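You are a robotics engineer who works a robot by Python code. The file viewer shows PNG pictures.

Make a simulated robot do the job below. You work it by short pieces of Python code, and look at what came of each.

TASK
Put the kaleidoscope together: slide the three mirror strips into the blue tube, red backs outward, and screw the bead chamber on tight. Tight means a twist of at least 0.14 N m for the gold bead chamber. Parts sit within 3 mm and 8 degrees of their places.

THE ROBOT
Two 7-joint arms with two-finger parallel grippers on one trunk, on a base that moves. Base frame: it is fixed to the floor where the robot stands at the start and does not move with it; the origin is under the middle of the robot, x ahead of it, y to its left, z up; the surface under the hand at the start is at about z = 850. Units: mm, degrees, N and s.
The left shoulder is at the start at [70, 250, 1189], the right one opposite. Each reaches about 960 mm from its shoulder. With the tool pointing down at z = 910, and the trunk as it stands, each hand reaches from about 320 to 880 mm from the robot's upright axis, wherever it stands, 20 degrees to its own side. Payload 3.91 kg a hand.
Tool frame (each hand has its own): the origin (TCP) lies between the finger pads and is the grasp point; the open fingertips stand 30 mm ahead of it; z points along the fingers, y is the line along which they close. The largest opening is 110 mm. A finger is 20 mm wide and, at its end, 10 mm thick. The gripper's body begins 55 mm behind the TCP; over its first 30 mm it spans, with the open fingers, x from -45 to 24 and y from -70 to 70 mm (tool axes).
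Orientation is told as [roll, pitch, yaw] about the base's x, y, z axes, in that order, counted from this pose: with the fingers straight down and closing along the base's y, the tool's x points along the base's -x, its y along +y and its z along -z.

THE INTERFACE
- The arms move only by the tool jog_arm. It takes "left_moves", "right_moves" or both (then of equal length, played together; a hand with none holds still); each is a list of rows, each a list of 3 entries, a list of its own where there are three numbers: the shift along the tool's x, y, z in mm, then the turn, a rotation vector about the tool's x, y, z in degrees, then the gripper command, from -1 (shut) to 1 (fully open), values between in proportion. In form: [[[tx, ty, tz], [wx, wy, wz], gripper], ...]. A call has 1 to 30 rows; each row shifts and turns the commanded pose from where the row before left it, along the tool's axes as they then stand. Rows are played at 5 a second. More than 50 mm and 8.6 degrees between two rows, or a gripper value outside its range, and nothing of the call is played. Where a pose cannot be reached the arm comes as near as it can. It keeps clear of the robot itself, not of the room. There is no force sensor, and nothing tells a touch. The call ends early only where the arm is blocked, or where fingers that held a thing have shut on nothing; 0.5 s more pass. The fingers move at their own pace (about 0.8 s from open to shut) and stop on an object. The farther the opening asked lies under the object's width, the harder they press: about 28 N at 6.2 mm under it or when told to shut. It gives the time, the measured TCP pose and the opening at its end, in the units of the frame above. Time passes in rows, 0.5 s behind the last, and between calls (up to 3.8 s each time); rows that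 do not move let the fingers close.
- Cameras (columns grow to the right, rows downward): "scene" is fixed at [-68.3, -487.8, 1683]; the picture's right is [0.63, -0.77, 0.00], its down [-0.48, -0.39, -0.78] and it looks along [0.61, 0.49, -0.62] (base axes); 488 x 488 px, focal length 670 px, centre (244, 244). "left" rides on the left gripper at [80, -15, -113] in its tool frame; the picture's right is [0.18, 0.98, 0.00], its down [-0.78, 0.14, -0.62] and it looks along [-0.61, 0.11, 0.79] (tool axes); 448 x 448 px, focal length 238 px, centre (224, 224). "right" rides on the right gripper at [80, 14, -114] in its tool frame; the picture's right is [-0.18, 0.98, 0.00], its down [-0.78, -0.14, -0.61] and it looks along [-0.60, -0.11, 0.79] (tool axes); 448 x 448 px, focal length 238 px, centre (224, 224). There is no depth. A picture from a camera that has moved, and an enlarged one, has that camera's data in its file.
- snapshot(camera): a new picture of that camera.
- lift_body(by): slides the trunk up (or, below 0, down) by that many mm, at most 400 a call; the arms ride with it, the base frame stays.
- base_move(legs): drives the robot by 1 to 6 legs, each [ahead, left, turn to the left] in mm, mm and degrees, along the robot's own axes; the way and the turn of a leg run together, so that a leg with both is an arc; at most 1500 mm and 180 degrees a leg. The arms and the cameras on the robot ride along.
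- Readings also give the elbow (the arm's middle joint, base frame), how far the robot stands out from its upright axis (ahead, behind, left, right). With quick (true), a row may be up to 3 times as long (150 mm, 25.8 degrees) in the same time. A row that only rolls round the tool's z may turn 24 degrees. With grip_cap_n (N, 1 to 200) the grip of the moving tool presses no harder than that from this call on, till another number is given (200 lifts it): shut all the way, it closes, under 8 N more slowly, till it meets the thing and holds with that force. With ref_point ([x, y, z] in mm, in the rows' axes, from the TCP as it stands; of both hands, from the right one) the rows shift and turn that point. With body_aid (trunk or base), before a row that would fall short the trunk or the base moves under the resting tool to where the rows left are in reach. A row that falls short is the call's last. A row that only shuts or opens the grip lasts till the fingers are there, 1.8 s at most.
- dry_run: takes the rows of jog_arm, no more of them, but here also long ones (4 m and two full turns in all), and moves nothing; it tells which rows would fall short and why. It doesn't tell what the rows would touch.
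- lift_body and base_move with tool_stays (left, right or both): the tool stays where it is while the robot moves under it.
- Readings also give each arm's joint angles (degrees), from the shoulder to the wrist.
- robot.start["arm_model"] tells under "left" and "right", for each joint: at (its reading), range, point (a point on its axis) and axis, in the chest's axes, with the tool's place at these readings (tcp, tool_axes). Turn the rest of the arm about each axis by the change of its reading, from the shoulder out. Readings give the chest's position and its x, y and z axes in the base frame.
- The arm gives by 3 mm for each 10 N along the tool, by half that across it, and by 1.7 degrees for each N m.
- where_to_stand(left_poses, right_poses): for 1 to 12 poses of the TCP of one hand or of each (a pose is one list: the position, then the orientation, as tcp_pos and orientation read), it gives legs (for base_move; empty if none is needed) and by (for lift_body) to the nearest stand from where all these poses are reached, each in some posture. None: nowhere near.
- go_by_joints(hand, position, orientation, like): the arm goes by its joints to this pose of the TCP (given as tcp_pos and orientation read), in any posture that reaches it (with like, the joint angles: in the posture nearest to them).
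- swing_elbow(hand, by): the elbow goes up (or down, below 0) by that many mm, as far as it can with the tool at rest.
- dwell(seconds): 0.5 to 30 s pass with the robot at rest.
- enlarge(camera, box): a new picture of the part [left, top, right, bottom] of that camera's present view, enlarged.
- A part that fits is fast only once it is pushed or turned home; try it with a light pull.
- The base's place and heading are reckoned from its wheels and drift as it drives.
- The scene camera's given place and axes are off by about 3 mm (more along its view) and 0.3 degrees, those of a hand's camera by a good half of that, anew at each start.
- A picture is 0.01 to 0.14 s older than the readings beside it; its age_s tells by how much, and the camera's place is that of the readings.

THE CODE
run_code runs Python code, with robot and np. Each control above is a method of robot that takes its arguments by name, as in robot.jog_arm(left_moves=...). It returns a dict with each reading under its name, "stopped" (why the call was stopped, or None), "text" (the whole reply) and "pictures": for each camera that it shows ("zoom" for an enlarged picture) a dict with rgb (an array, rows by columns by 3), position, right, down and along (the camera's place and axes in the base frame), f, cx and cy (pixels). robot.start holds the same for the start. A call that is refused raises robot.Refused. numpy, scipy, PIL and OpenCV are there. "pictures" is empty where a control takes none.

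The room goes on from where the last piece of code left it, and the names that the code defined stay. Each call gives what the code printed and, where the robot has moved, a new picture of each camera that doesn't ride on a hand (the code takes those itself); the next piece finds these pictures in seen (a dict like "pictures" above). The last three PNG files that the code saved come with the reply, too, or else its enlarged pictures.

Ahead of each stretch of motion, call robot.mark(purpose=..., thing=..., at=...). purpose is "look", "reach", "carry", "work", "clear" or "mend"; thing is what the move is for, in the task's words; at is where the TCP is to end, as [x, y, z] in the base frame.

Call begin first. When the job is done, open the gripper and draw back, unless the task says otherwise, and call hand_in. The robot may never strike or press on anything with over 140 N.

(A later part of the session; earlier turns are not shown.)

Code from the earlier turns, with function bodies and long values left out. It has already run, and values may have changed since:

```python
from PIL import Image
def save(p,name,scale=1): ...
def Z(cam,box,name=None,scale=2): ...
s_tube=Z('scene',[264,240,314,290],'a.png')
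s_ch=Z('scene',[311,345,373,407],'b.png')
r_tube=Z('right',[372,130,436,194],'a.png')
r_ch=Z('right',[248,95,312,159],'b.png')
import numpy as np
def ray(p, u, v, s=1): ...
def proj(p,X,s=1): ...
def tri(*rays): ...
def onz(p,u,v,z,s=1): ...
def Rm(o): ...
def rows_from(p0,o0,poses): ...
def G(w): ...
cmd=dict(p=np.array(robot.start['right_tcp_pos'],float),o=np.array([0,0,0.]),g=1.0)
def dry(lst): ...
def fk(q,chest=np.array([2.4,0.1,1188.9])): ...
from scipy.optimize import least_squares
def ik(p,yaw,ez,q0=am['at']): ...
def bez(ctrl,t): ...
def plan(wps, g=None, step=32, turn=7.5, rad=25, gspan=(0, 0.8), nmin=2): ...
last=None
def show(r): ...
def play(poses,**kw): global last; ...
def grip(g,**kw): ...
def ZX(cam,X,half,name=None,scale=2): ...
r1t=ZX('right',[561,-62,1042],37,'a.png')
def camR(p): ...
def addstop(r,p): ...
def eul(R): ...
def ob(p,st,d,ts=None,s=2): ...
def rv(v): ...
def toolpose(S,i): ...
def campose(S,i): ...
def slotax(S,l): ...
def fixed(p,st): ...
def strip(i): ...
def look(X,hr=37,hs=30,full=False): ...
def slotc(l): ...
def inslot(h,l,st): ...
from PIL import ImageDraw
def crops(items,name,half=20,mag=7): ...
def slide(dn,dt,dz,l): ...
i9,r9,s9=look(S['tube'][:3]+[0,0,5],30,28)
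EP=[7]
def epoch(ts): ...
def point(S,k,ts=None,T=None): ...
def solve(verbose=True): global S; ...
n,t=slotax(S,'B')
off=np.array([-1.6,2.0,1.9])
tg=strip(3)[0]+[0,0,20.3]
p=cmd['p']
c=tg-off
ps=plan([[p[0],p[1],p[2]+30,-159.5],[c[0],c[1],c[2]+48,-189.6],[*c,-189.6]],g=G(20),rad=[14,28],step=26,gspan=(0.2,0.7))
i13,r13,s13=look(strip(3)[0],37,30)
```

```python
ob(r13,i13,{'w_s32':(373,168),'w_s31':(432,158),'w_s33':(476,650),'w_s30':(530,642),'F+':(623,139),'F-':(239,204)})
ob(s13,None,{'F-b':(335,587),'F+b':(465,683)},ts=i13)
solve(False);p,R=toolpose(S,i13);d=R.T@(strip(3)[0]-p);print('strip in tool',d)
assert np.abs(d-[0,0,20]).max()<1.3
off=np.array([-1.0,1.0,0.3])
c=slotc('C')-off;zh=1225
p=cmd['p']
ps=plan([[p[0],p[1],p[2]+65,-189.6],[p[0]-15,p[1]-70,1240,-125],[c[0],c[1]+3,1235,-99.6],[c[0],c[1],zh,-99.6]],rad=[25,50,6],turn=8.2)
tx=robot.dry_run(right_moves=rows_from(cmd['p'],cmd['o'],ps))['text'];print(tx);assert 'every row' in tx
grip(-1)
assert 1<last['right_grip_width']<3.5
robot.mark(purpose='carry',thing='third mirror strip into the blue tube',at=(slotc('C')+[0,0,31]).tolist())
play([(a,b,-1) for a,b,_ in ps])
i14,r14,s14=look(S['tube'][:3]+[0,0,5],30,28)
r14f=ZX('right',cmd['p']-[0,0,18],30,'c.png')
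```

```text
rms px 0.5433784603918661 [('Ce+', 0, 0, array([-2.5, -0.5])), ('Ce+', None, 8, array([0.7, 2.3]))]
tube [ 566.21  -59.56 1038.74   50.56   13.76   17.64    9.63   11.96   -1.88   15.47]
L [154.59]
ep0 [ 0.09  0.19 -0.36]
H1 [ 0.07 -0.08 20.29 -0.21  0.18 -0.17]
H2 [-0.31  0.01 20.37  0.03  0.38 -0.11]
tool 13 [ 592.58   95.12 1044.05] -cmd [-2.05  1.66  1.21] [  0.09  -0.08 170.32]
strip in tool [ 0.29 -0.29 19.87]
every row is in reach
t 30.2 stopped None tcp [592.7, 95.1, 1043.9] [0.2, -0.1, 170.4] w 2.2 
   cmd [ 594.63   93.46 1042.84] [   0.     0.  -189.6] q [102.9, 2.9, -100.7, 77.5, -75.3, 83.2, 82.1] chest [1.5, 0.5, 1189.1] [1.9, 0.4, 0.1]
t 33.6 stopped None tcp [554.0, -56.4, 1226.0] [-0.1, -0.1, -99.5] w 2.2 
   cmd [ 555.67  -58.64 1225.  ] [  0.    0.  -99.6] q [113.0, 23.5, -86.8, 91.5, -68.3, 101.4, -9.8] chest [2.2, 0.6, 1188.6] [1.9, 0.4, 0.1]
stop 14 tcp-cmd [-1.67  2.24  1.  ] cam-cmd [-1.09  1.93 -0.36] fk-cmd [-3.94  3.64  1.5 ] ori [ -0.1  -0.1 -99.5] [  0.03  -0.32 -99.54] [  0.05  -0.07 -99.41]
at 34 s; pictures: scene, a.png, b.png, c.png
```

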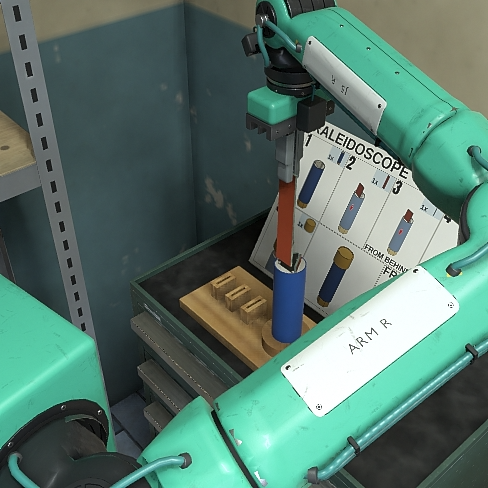

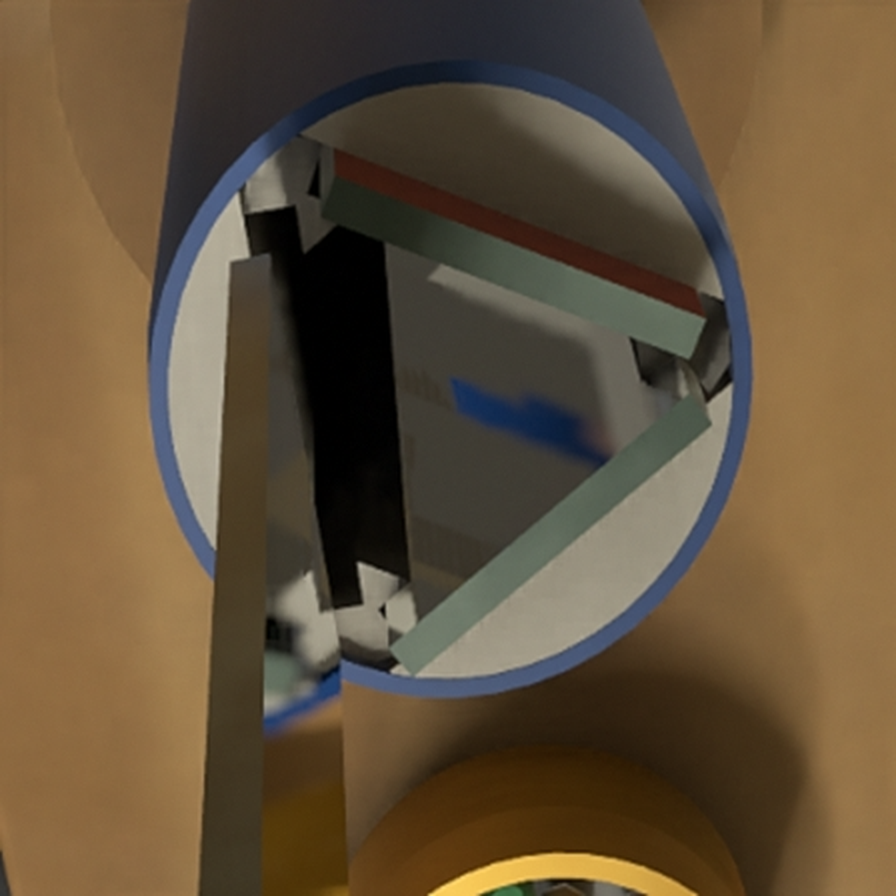

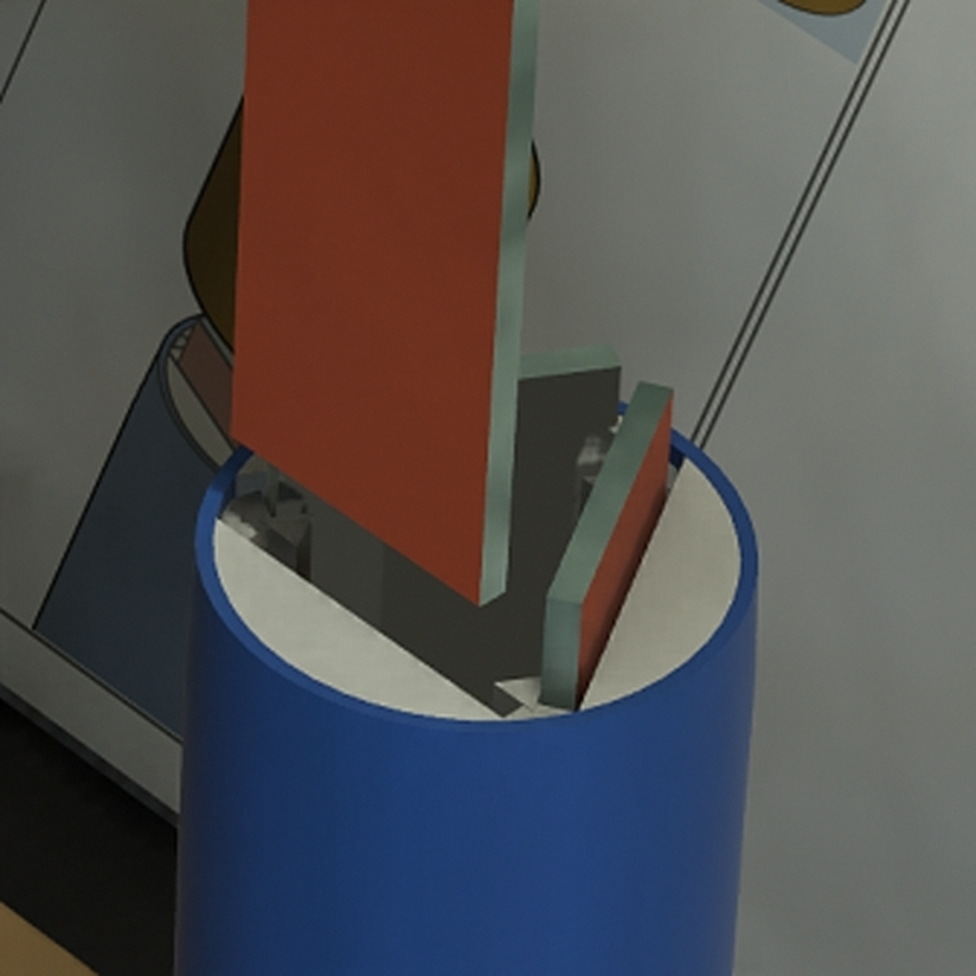

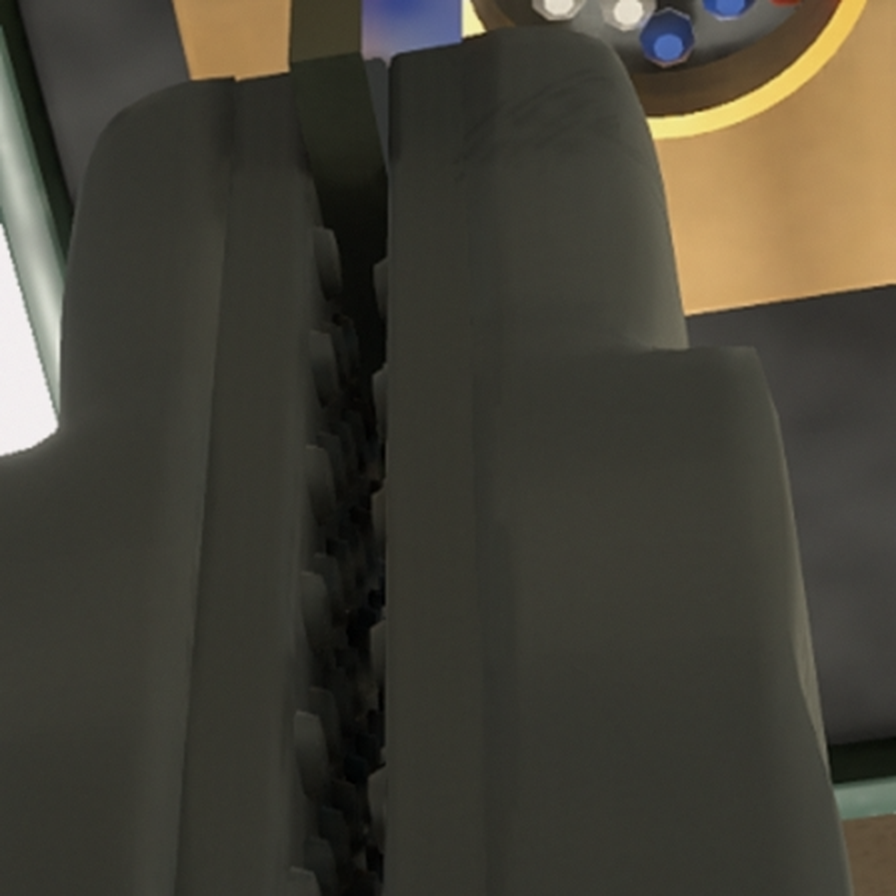

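```python
EP.append(12)
ob(r14,i14,{'H3b+-':(231,262),'H3b++':(270,254),'Cn-':(295,206),'Ct-':(304,254),'Ct+':(357,561),'Cn+':(362,604),'Ce-':(240,187),'Ae+':(302,133),'Ae-':(724,298),'Be+':(733,382),'w_a2':(705,319),'w_a3':(691,359),'w_b0':(686,393),'w_b1':(711,423),'w_b2':(389,646),'w_b3':(414,675)})
ob(s14,None,{'H3b+-':(231,438),'H3b--':(480,606),'H3b-+':(506,590),'w_b0':(639,382),'w_b1':(673,389),'w_b2':(546,596),'w_b3':(581,603),'w_a2':(612,346),'w_a3':(620,366),'Ce-':(216,518),'Be+':(686,458),'Ct+':(494,683)},ts=i14)
ob(r14f,i14,{'H3t+-':(288,64),'H3t++':(361,52),'F+':(391,57)})
r14c=ZX('right',S['w_ch'],30,'b.png')
solve(False);o=inslot('H3','C',i14);print([S[k][2]-S['tube'][2] for k in ('w_a2','w_a3','w_b0','w_b1','w_b2','w_b3')])
crops([(r14,i14,k,i14) for k in ('H3b+-','H3b++','Cn-','Cn+','Ct+')]+[(s14,None,k,i14) for k in ('H3b+-','H3b--','H3b-+','Ct+')],'a.png')
```

```text
rms px 0.5356958683682205 [('Ce+', 0, 0, array([-2.5, -0.5])), ('Ce+', None, 8, array([0.7, 2.3]))]
tube [ 566.31  -59.53 1038.74   50.47   13.77   17.64    9.64   11.96   -1.86   15.47]
L [154.64]
ep0 [ 0.08  0.15 -0.27]
ep1 [-0.01 -0.04  0.09]
H1 [ 0.06 -0.08 20.27 -0.21  0.17 -0.15]
H2 [-0.31  0.02 20.32  0.04  0.36 -0.11]
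H3 [-0.37  0.01 20.54  0.04  0.2  -0.18]
tool 14 [ 553.67  -56.49 1225.12] -cmd [-2.    2.14  0.12] [ -0.04  -0.27 -99.52]
b00 n,t,z [ 1.49 -0.23 11.2 ]
b+0 n,t,z [  1.54 -15.23  11.18]
b-0 n,t,z [ 1.44 14.77 11.22]
t00 n,t,z [  1.27  -0.43 165.84]
[np.float64(8.99960426902885), np.float64(9.168780998908005), np.float64(9.152143891216156), np.float64(9.069490620653369), np.float64(9.107874726625141), np.float64(9.133465111378882)]
at 34 s; pictures: b.png, a.png
```

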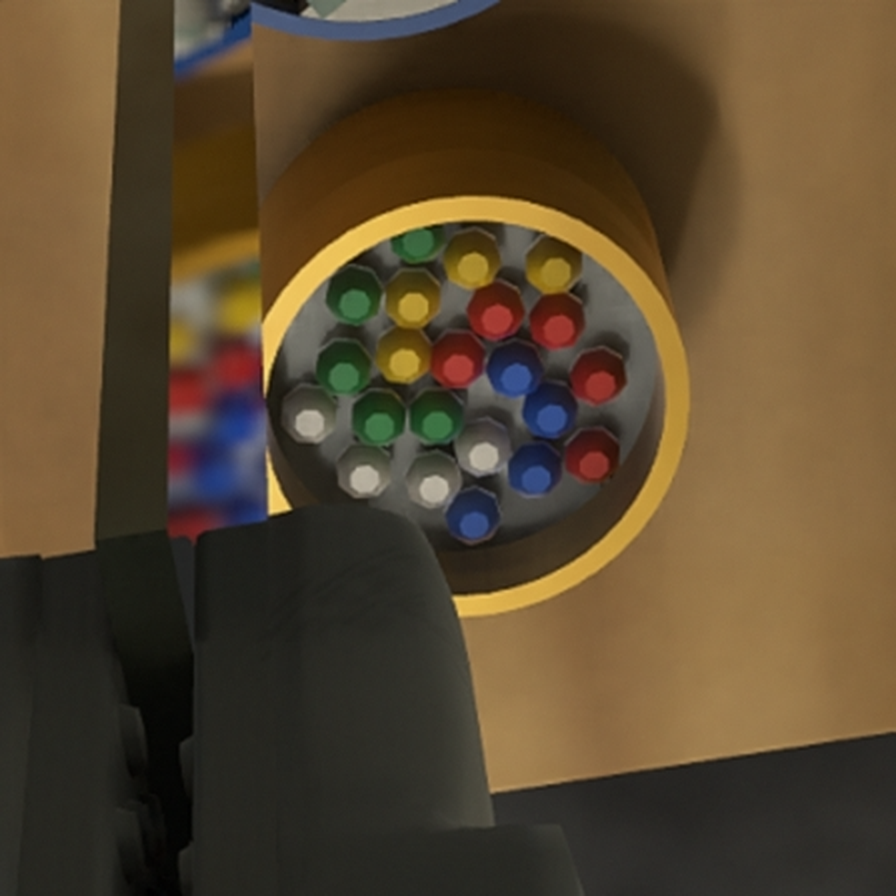

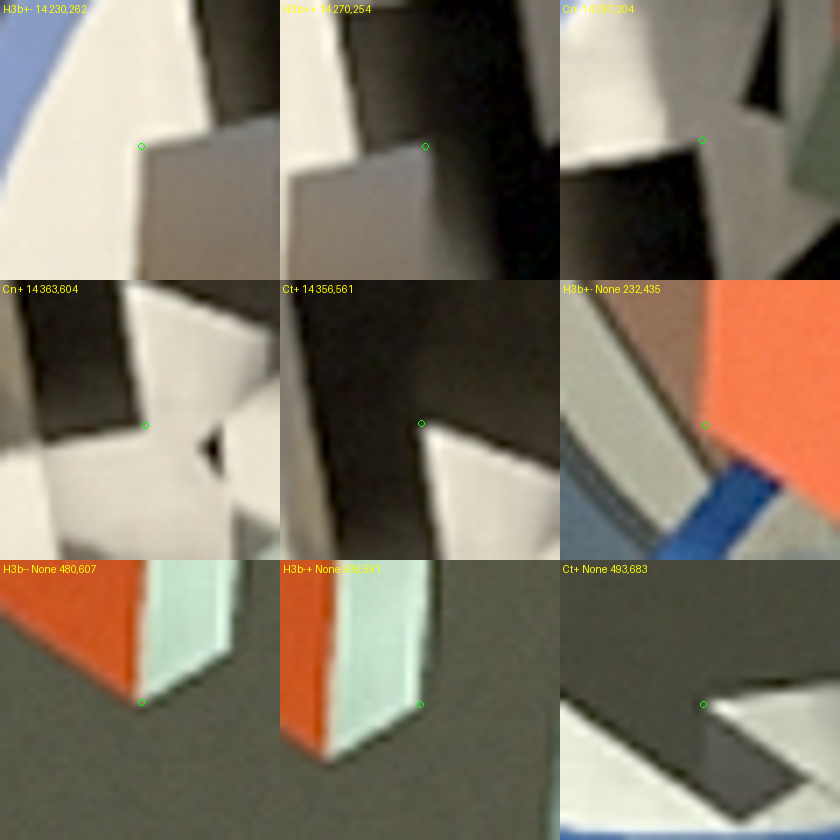

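```python
n,t=slotax(S,'C')
p=cmd['p']+0.2*t-1.45*n
play([(p-[0,0,d],cmd['o'],-1) for d in (3.5,8,11)])
i15,r15,s15=look(S['tube'][:3]+[0,0,5],30,28)
```

```text
t 34.4 stopped None tcp [556.5, -58.1, 1215.9] [-0.1, 0.0, -99.6] w 2.2 
   cmd [ 557.07  -59.08 1214.  ] [  0.    0.  -99.6] q [112.2, 23.8, -87.2, 91.9, -69.1, 100.7, -9.8] chest [2.0, 0.6, 1188.6] [1.9, 0.4, 0.1]
stop 15 tcp-cmd [-0.57  0.98  1.9 ] cam-cmd [-1.02  0.84  1.29] fk-cmd [-2.47  2.52  2.81] ori [ -0.1   0.  -99.6] [ -0.13  -0.19 -99.67] [  0.08  -0.04 -99.62]
at 34 s; pictures: scene, a.png, b.png
```

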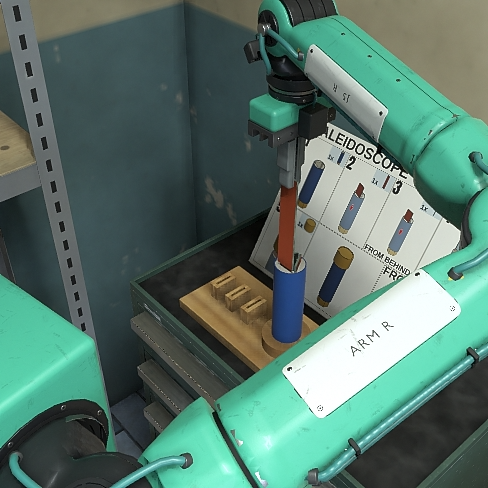

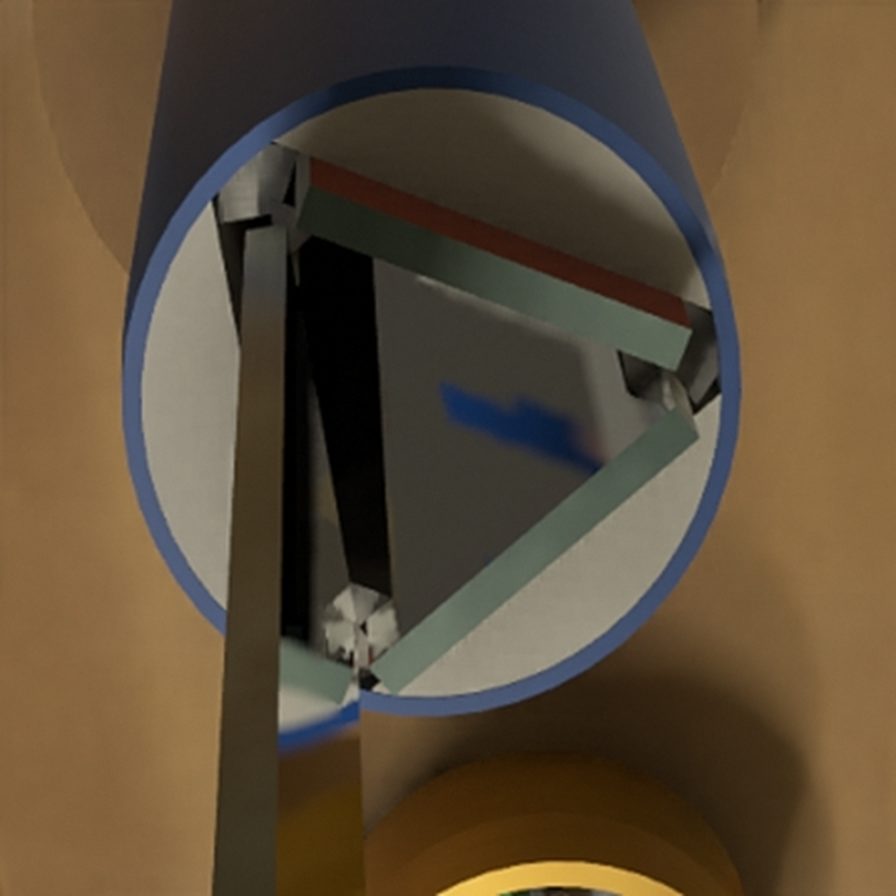

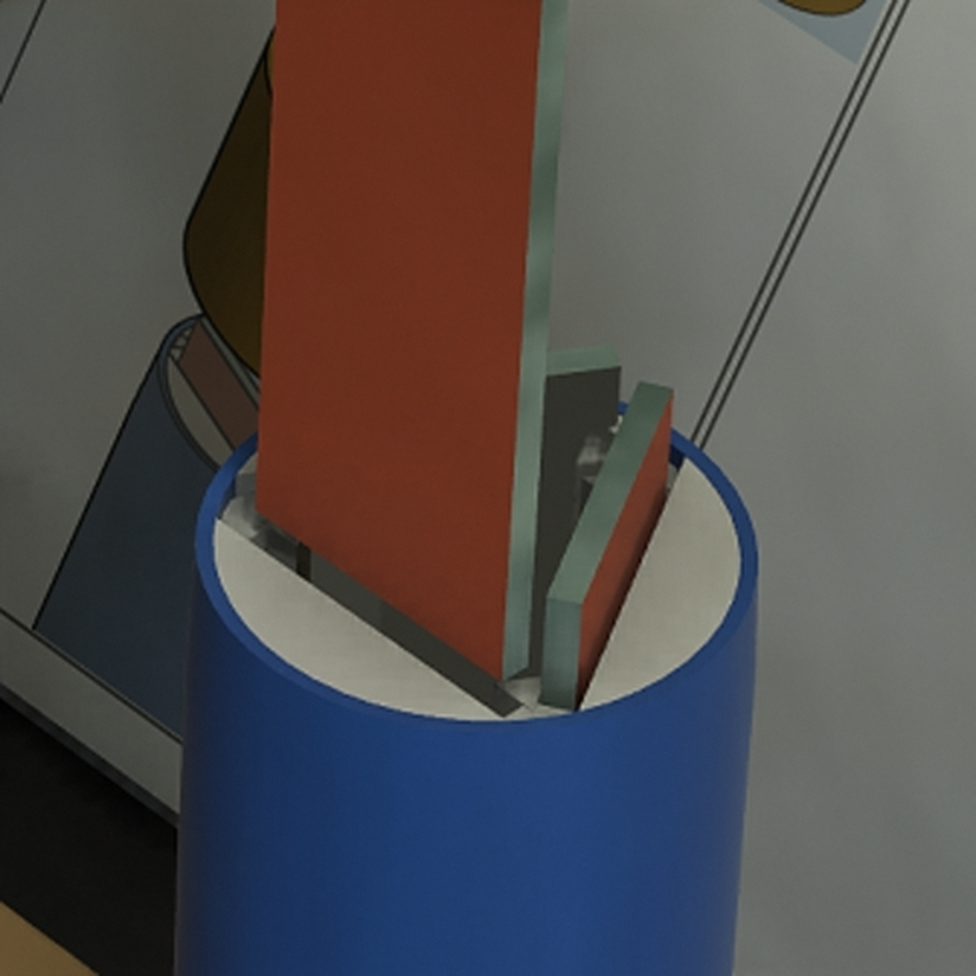

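```python
ob(r15,i15,{'H3b+-':(245,231),'H3b++':(286,224),'Cn-':(270,214),'Ce-':(213,196),'Ae+':(274,141),'Ae-':(711,309),'Be+':(720,393),'w_a2':(692,330),'w_a3':(677,371),'w_b0':(673,406),'w_b1':(699,436),'w_b2':(370,665),'w_b3':(396,695)})
ob(s15,None,{'H3b+-':(256,509),'H3b--':(502,682),'H3b-+':(528,667)},ts=i15)
solve(False);o=inslot('H3','C',i15)
crops([(r15,i15,k,i15) for k in ('H3b+-','H3b++','Cn-')]+[(s15,None,k,i15) for k in ('H3b+-','H3b--','H3b-+')],'a.png')
```

```text
rms px 0.531659857535842 [('Ce+', 0, 0, array([-2.6, -0.5])), ('Ce+', None, 8, array([0.7, 2.3]))]
tube [ 566.23  -59.59 1038.76   50.47   13.76   17.64    9.64   11.96   -1.86   15.46]
L [154.64]
ep0 [ 0.12  0.17 -0.28]
ep1 [ 0.02 -0.02  0.08]
H1 [ 0.07 -0.08 20.26 -0.22  0.18 -0.15]
H2 [-0.29  0.02 20.3   0.03  0.38 -0.11]
H3 [-0.38  0.01 20.59  0.01  0.22 -0.21]
tool 15 [ 556.62  -57.68 1215.29] -cmd [-0.45  1.4   1.29] [ -0.09  -0.1  -99.66]
b00 n,t,z [-1.6  -0.2   1.29]
b+0 n,t,z [ -1.58 -15.2    1.33]
b-0 n,t,z [-1.62 14.8   1.26]
t00 n,t,z [ -1.89   0.13 155.94]
at 34 s; pictures: a.png
```

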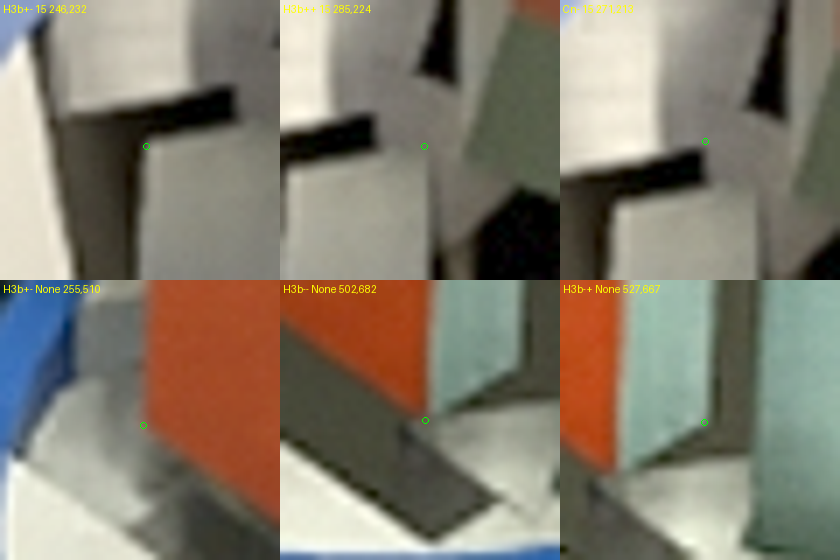

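```python
p=cmd['p'].copy()
play([(p+0.7*n+0.1*t-[0,0,1.6],cmd['o'],-1),(p+1.6*n+0.15*t-[0,0,1.9],cmd['o'],-1)])
i16,r16,s16=look(S['tube'][:3]+[0,0,5],30,28)
```

```text
t 35.1 stopped None tcp [553.4, -58.5, 1211.7] [-0.1, -0.1, -99.6] w 2.2 
   cmd [ 555.46  -58.96 1212.1 ] [  0.    0.  -99.6] q [112.0, 24.0, -87.3, 92.6, -69.2, 100.5, -9.5] chest [2.0, 0.6, 1188.6] [1.9, 0.4, 0.1]
stop 16 tcp-cmd [-2.06  0.46 -0.4 ] cam-cmd [-0.76 -0.59  1.63] fk-cmd [-3.2   2.05  1.11] ori [ -0.1  -0.1 -99.6] [ -0.04  -0.23 -99.66] [  0.05  -0.18 -99.51]
at 35 s; pictures: scene, a.png, b.png
```

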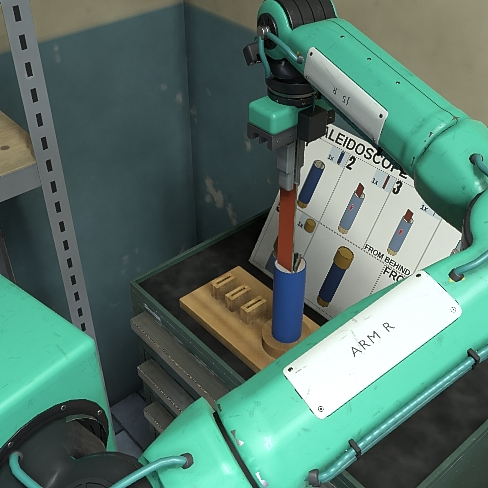

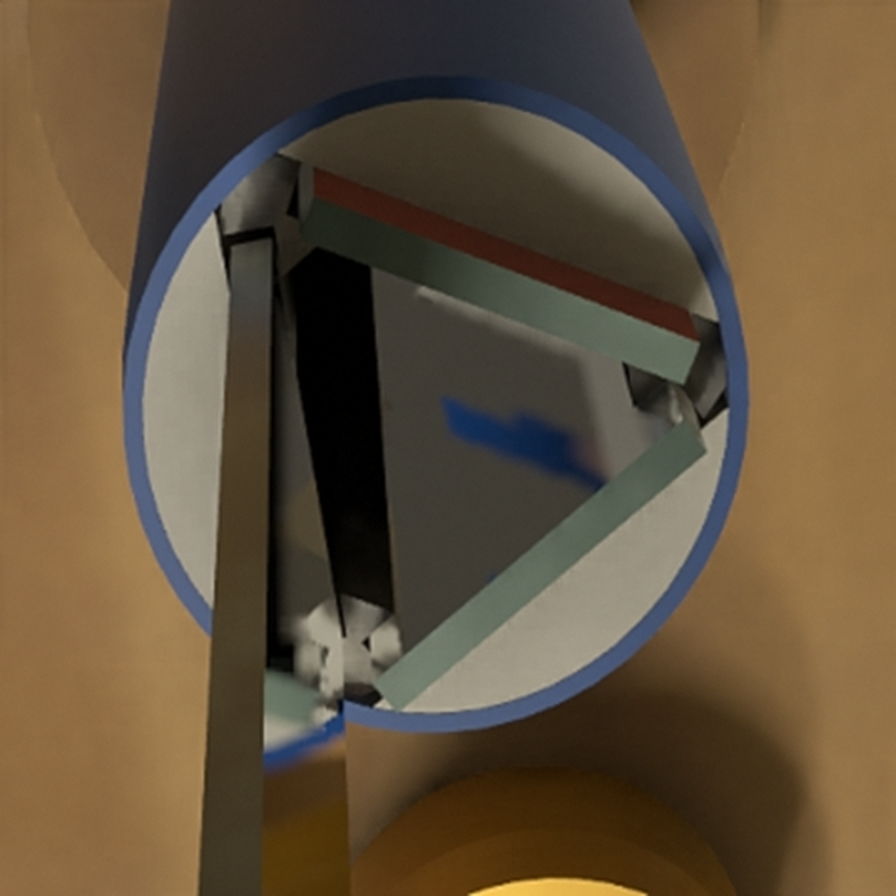

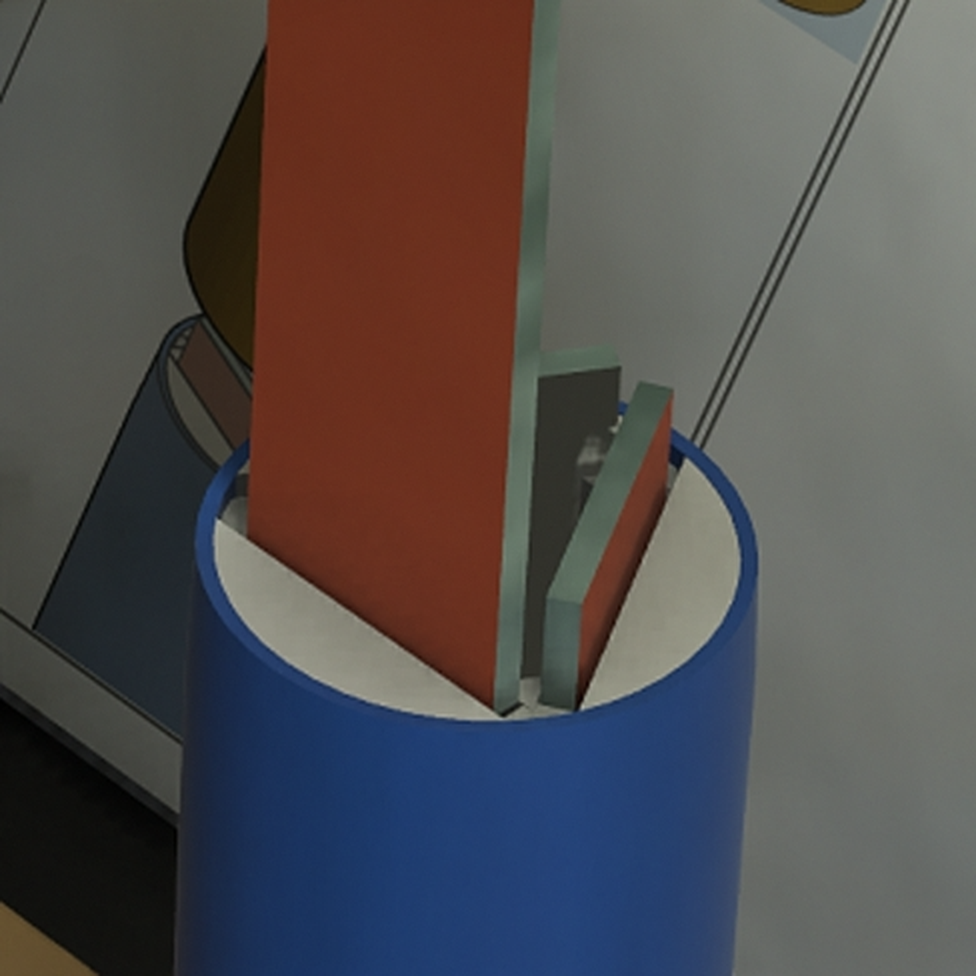

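```python
p=cmd['p']+0.15*n-0.1*t
play([(p-[0,0,d],cmd['o'],-1) for d in (1,3,6,10)])
i17,r17,s17=look(S['tube'][:3]+[0,0,5],30,28)
r17f=ZX('right',cmd['p']-[0,0,18],30,'c.png',1)
print(r14f['cx'],r14f['cy'],r17f['cx'],r17f['cy'])
```

```text
t 36.1 stopped None tcp [555.2, -58.7, 1202.7] [-0.1, -0.1, -99.6] w 2.2 
   cmd [ 555.33  -58.84 1202.1 ] [  0.    0.  -99.6] q [111.2, 24.3, -87.6, 93.2, -69.9, 99.7, -9.3] chest [2.0, 0.6, 1188.5] [1.9, 0.4, 0.1]
stop 17 tcp-cmd [-0.13  0.14  0.6 ] cam-cmd [ 0.64 -1.37  0.21] fk-cmd [-1.66  1.37  1.46] ori [ -0.1  -0.1 -99.6] [ -0.06  -0.21 -99.67] [  0.04  -0.02 -99.66]
201.6 403.2 231.5 425.6
at 36 s; pictures: scene, a.png, b.png, c.png
```

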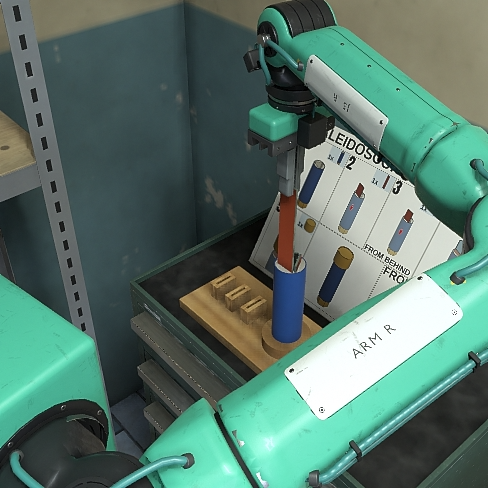

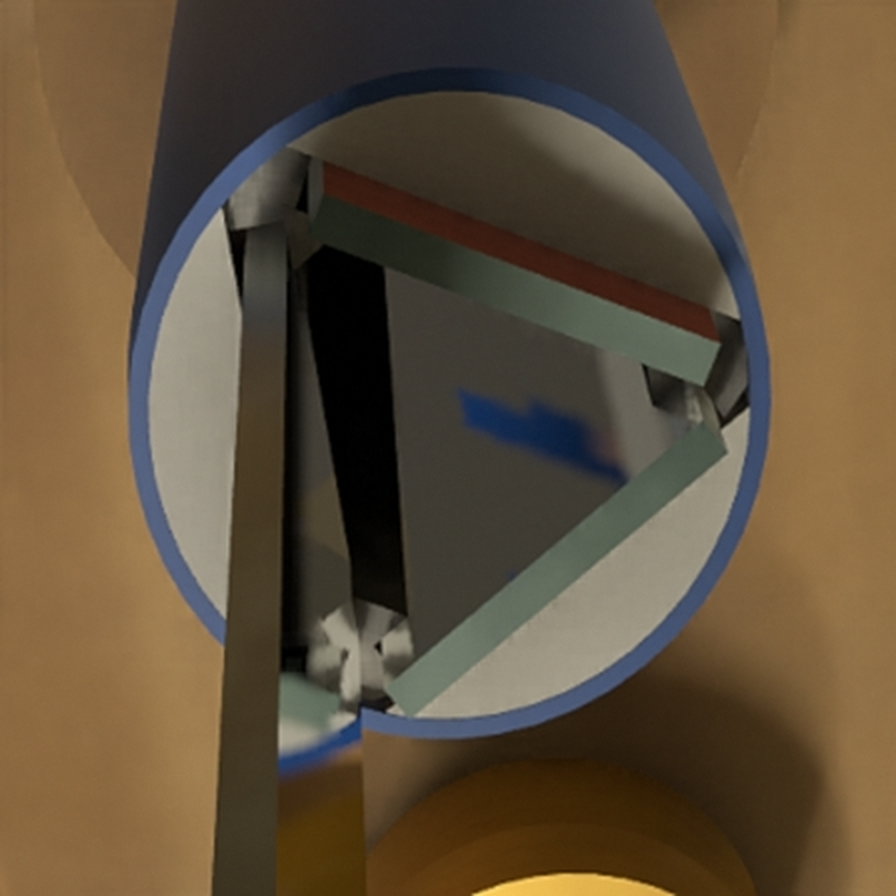

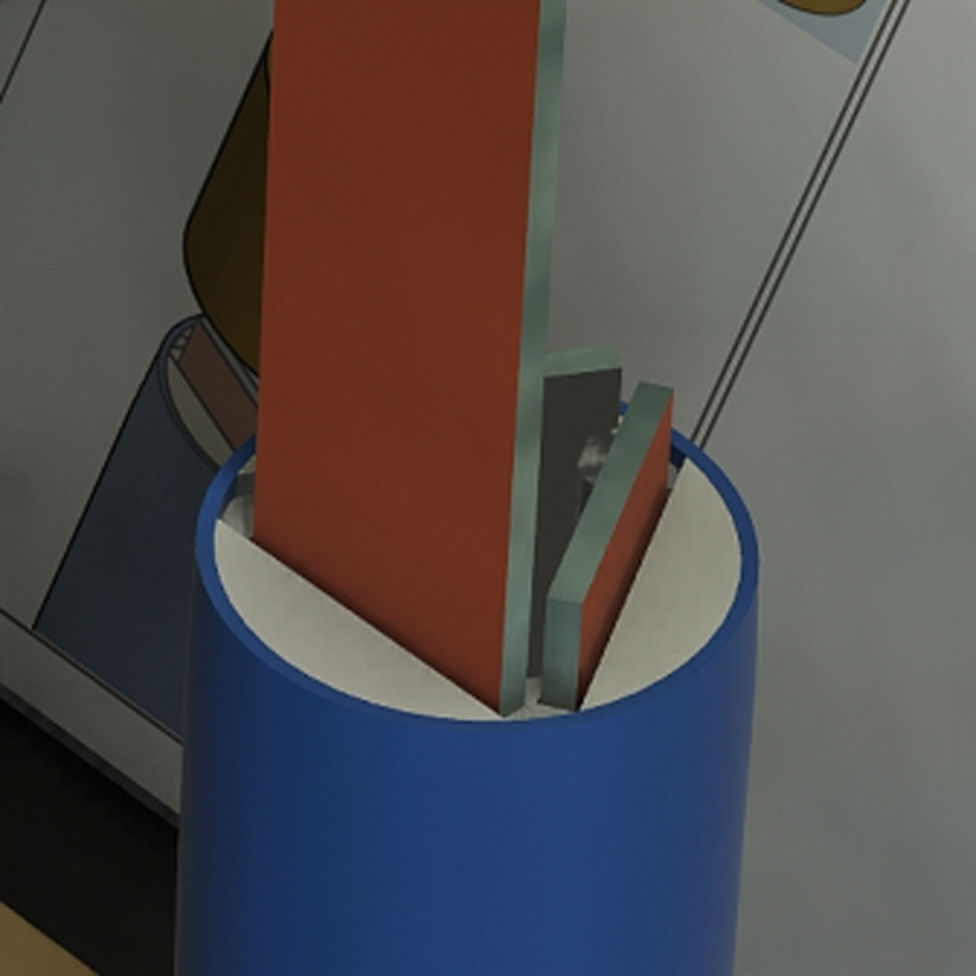

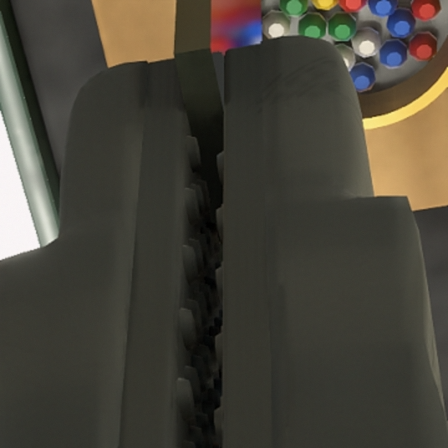

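```python
play(slide(1.0,-0.45,cmd['p'][2]-1069.0,'C'))
i18,r18,s18=look(S['tube'][:3]+[0,0,5],48,28)
r18c=ZX('right',S['w_ch'],36,'c.png')
```

```text
t 38.8 stopped None tcp [553.9, -57.0, 1069.9] [-0.1, -0.2, -99.6] w 2.2 
   cmd [ 554.42  -58.23 1069.  ] [  0.    0.  -99.6] q [101.7, 25.9, -94.0, 100.5, -79.6, 89.4, -6.2] chest [2.0, 0.5, 1189.1] [1.9, 0.4, 0.1]
stop 18 tcp-cmd [-0.52  1.23  0.9 ] cam-cmd [-0.41  0.56  1.74] fk-cmd [-2.71  2.38  2.26] ori [ -0.1  -0.2 -99.6] [ -0.07  -0.44 -99.65] [  0.11  -0.23 -99.63]
at 39 s; pictures: scene, a.png, b.png, c.png
```

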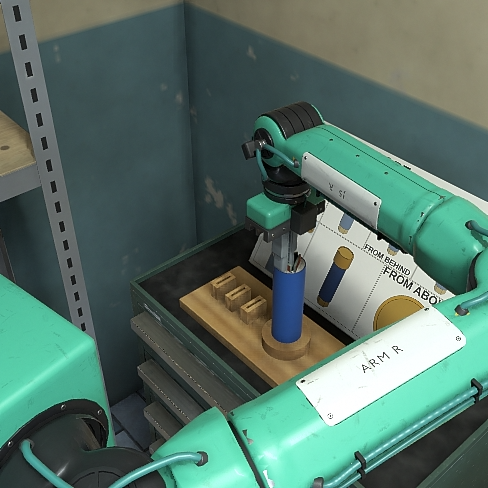

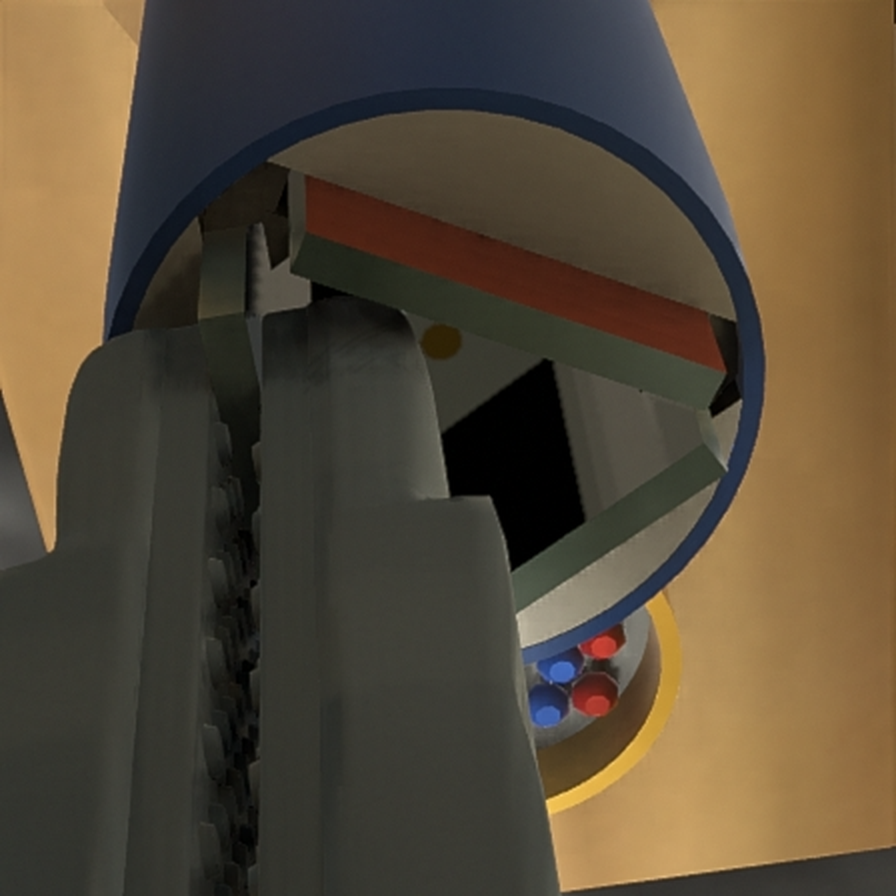

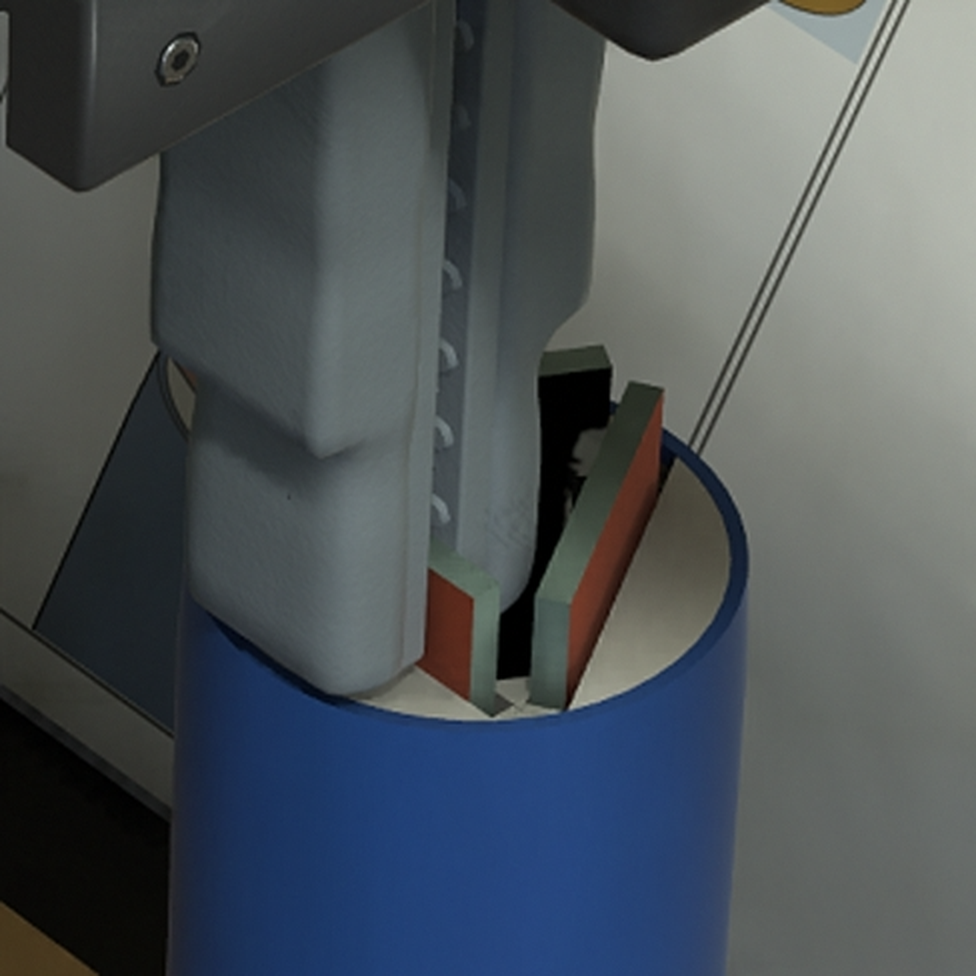

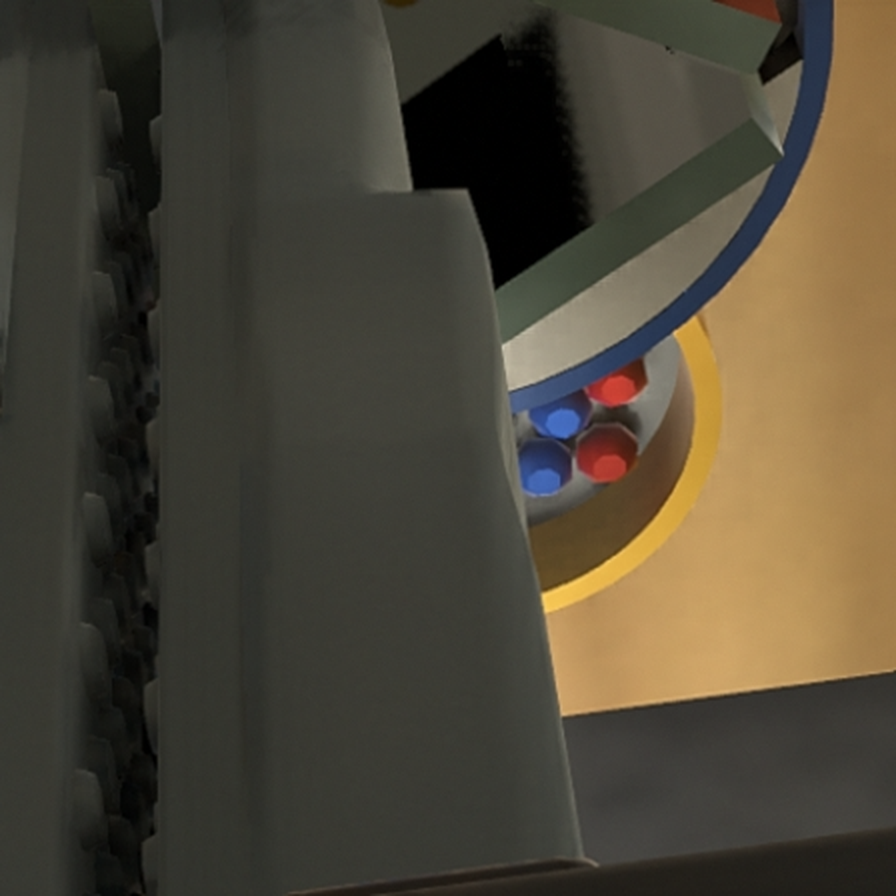

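```python
from scipy.ndimage import map_coordinates,gaussian_filter
def circ(c,r,th,nrm=(0,0)):
    x=r*np.cos(th);y=r*np.sin(th);return np.stack([c[0]+x,c[1]+y,c[2]-nrm[0]*x-nrm[1]*y],-1)
def edgepts(p,c,r,th,w=7):
    uv=proj(p,circ(c,r,th));tn=proj(p,circ(c,r,th+0.01))-uv;tn/=np.linalg.norm(tn,axis=1)[:,None];nn=np.stack([tn[:,1],-tn[:,0]],1)
    s=np.arange(-w,w+0.01,0.25);Q=uv[:,None]+nn[:,None]*s[None,:,None]
    im=gaussian_filter(p['rgb'].astype(float),(0.8,0.8,0))
    v=np.stack([map_coordinates(im[...,k],[Q[...,1]-0.5,Q[...,0]-0.5],order=3,mode='nearest') for k in range(3)],-1)
    g=np.linalg.norm(np.gradient(v,axis=1),axis=-1);j=g.argmax(1);ok=(j>1)&(j<len(s)-2)&(g.max(1)>0.8)
    return Q[np.arange(len(th)),j][ok]
def fitcirc(views,c,r,ws=(7,4,2.5),fixz=False,fixr=False,name=None):
    x=np.r_[c,r].astype(float);x00=x.copy()
    for w in ws:
        E=[edgepts(p,x[:3],x[3],np.radians(th),w) for p,th in views]
        def f(x):
            out=[np.array([np.linalg.norm(onz(p,u,v,x[2])[:2]-x[:2])-x[3] for u,v in e]) for (p,th),e in zip(views,E)]
            return np.concatenate(out+[[(x[2]-x00[2])*(1000 if fixz else 0),(x[3]-x00[3])*(1000 if fixr else 0)]])
        s=least_squares(f,x,loss='soft_l1',f_scale=0.1);x=s.x
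    print('circle',x,'median res',np.median(np.abs(s.fun)).round(3),[len(e) for e in E])
    if name:
        out=Image.new('RGB',(488*len(views),488))
        for i,(p,th) in enumerate(views):
            im=Image.fromarray(p['rgb']);d=ImageDraw.Draw(im)
            for u,v in proj(p,circ(x[:3],x[3],np.radians(th))): d.point((u,v),fill=(0,255,0))
            out.paste(im,(488*i,0))
        out.save(name)
    return x
TH=np.arange(0,360,3.)
ch=fitcirc([(fixed(s_ch,None),TH),(fixed(r_ch,0),TH),(fixed(r14c,i14),np.arange(-90,130,3.))],S['w_ch'],28.6,name='a.png')
chb=fitcirc([(fixed(s_ch,None),np.arange(135,280,3.))],[ch[0],ch[1],869.7],ch[3],fixr=True,fixz=True,name='b.png')
tb=fitcirc([(fixed(s_tube,None),np.arange(-50,120,3.)),(fixed(r_tube,0),np.arange(-30,130,3.)),(fixed(r1t,1),np.arange(-130,20,3.)),(fixed(r9,i9),np.arange(120,200,3.)),(fixed(r14,i14),np.arange(-100,0,3.))],S['tube'][:3],24,name='c.png')
off=np.array([-0.8,0.8,1.3])
tg=ch[:3]+[0,0,3];c=tg-off;p=cmd['p']
_g=cmd['g'];cmd['g']=G(6)
ps=plan([[p[0],p[1],p[2]+32,-99.6],[c[0],c[1]+6,1098,-25],[c[0],c[1],1000,42],[*c,42]],g=G(78),rad=[14,45,20],step=28,turn=8.4,gspan=(0.2,0.7));cmd['g']=_g
print(len(ps));print(robot.dry_run(right_moves=rows_from(cmd['p'],cmd['o'],ps))['text'])
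dry([[p[0],p[1],p[2]+32,-99.6],[c[0],c[1]+6,1098,-25],[c[0],c[1],1000,42],[*c,42],[c[0],c[1],1100,50],[567,-60,1100,54],[567,-60,1075,54],[567,-60,1075,-60],[567,-60,1072,-170],[567,-60,1070,-268]])
```

```text
circle [ 543.9  -178.34  909.47   28.85] median res 0.029 [120, 29, 33]
circle [ 545.27 -177.6   869.7    28.85] median res 0.005 [49]
circle [ 566.3   -59.43 1038.88   24.  ] median res 0.051 [57, 53, 50, 27, 34]
23
every row is in reach
every row is in reach
at 39 s; pictures: scene, a.png, b.png
```

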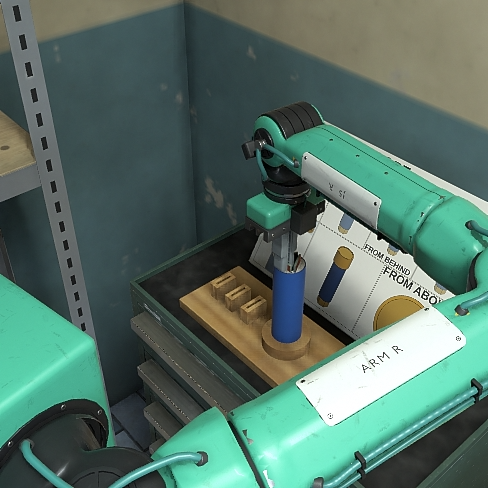

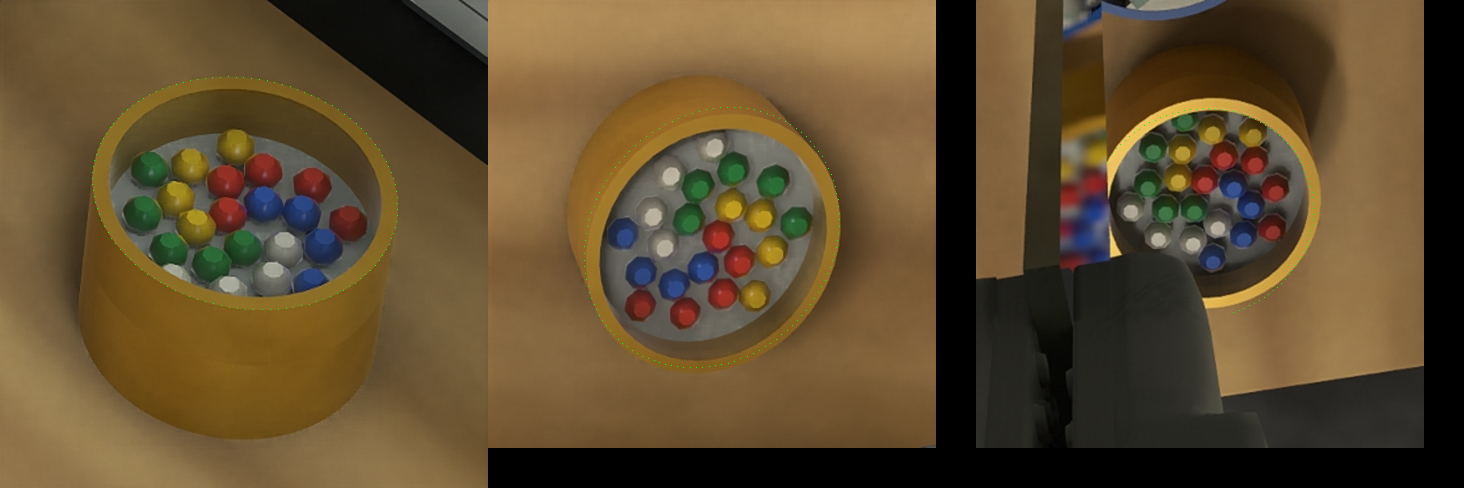

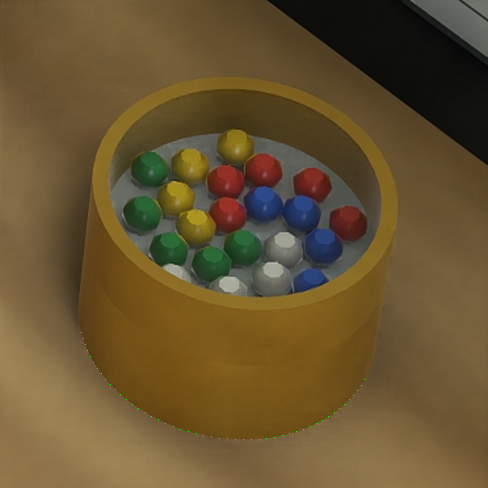

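```python
robot.mark(purpose='clear',thing='third mirror strip',at=(slotc('C')+[0,0,60]).tolist())
grip(G(6))
assert last['right_grip_width']>4.5
tg=np.array([545.5,-177.5,910]);c=tg-off;p=cmd['p']
robot.mark(purpose='reach',thing='gold bead chamber',at=tg.tolist())
ps=plan([[p[0]+0.4,p[1]-0.4,p[2]+32,-99.6],[c[0],c[1]+6,1098,-25],[c[0],c[1],1000,42],[c[0],c[1],c[2]+25,42]],g=G(78),rad=[14,45,20],step=28,turn=8.4,gspan=(0.2,0.7))
play(ps)
i19,r19,s19=look([545.5,-177.5,900],60,36)
s19t=Z('scene',[262,235,318,291],'c.png')
```

```text
t 39.4 stopped None tcp [554.2, -57.3, 1070.1] [-0.1, -0.2, -99.6] w 5.9 
   cmd [ 554.42  -58.23 1069.  ] [  0.    0.  -99.6] q [101.7, 25.9, -94.0, 100.4, -79.6, 89.4, -6.3] chest [2.0, 0.6, 1189.1] [1.9, 0.4, 0.1]
t 44.5 stopped None tcp [545.4, -179.8, 934.8] [0.2, 0.0, 41.9] w 77.9 
   cmd [ 546.3 -178.3  933.7] [ 0.  0. 42.] q [85.6, 42.7, -94.0, 108.4, -95.2, 84.3, -155.8] chest [1.8, -0.6, 1188.9] [1.9, 0.4, 0.1]
stop 19 tcp-cmd [-0.9 -1.5  1.1] cam-cmd [ 0.25 -0.02 -0.44] fk-cmd [-2.38  0.58  2.57] ori [ 0.2 -0.  41.9] [ 0.13 -0.21 41.74] [ 0.13 -0.04 41.87]
at 44 s; pictures: scene, a.png, b.png, c.png
```

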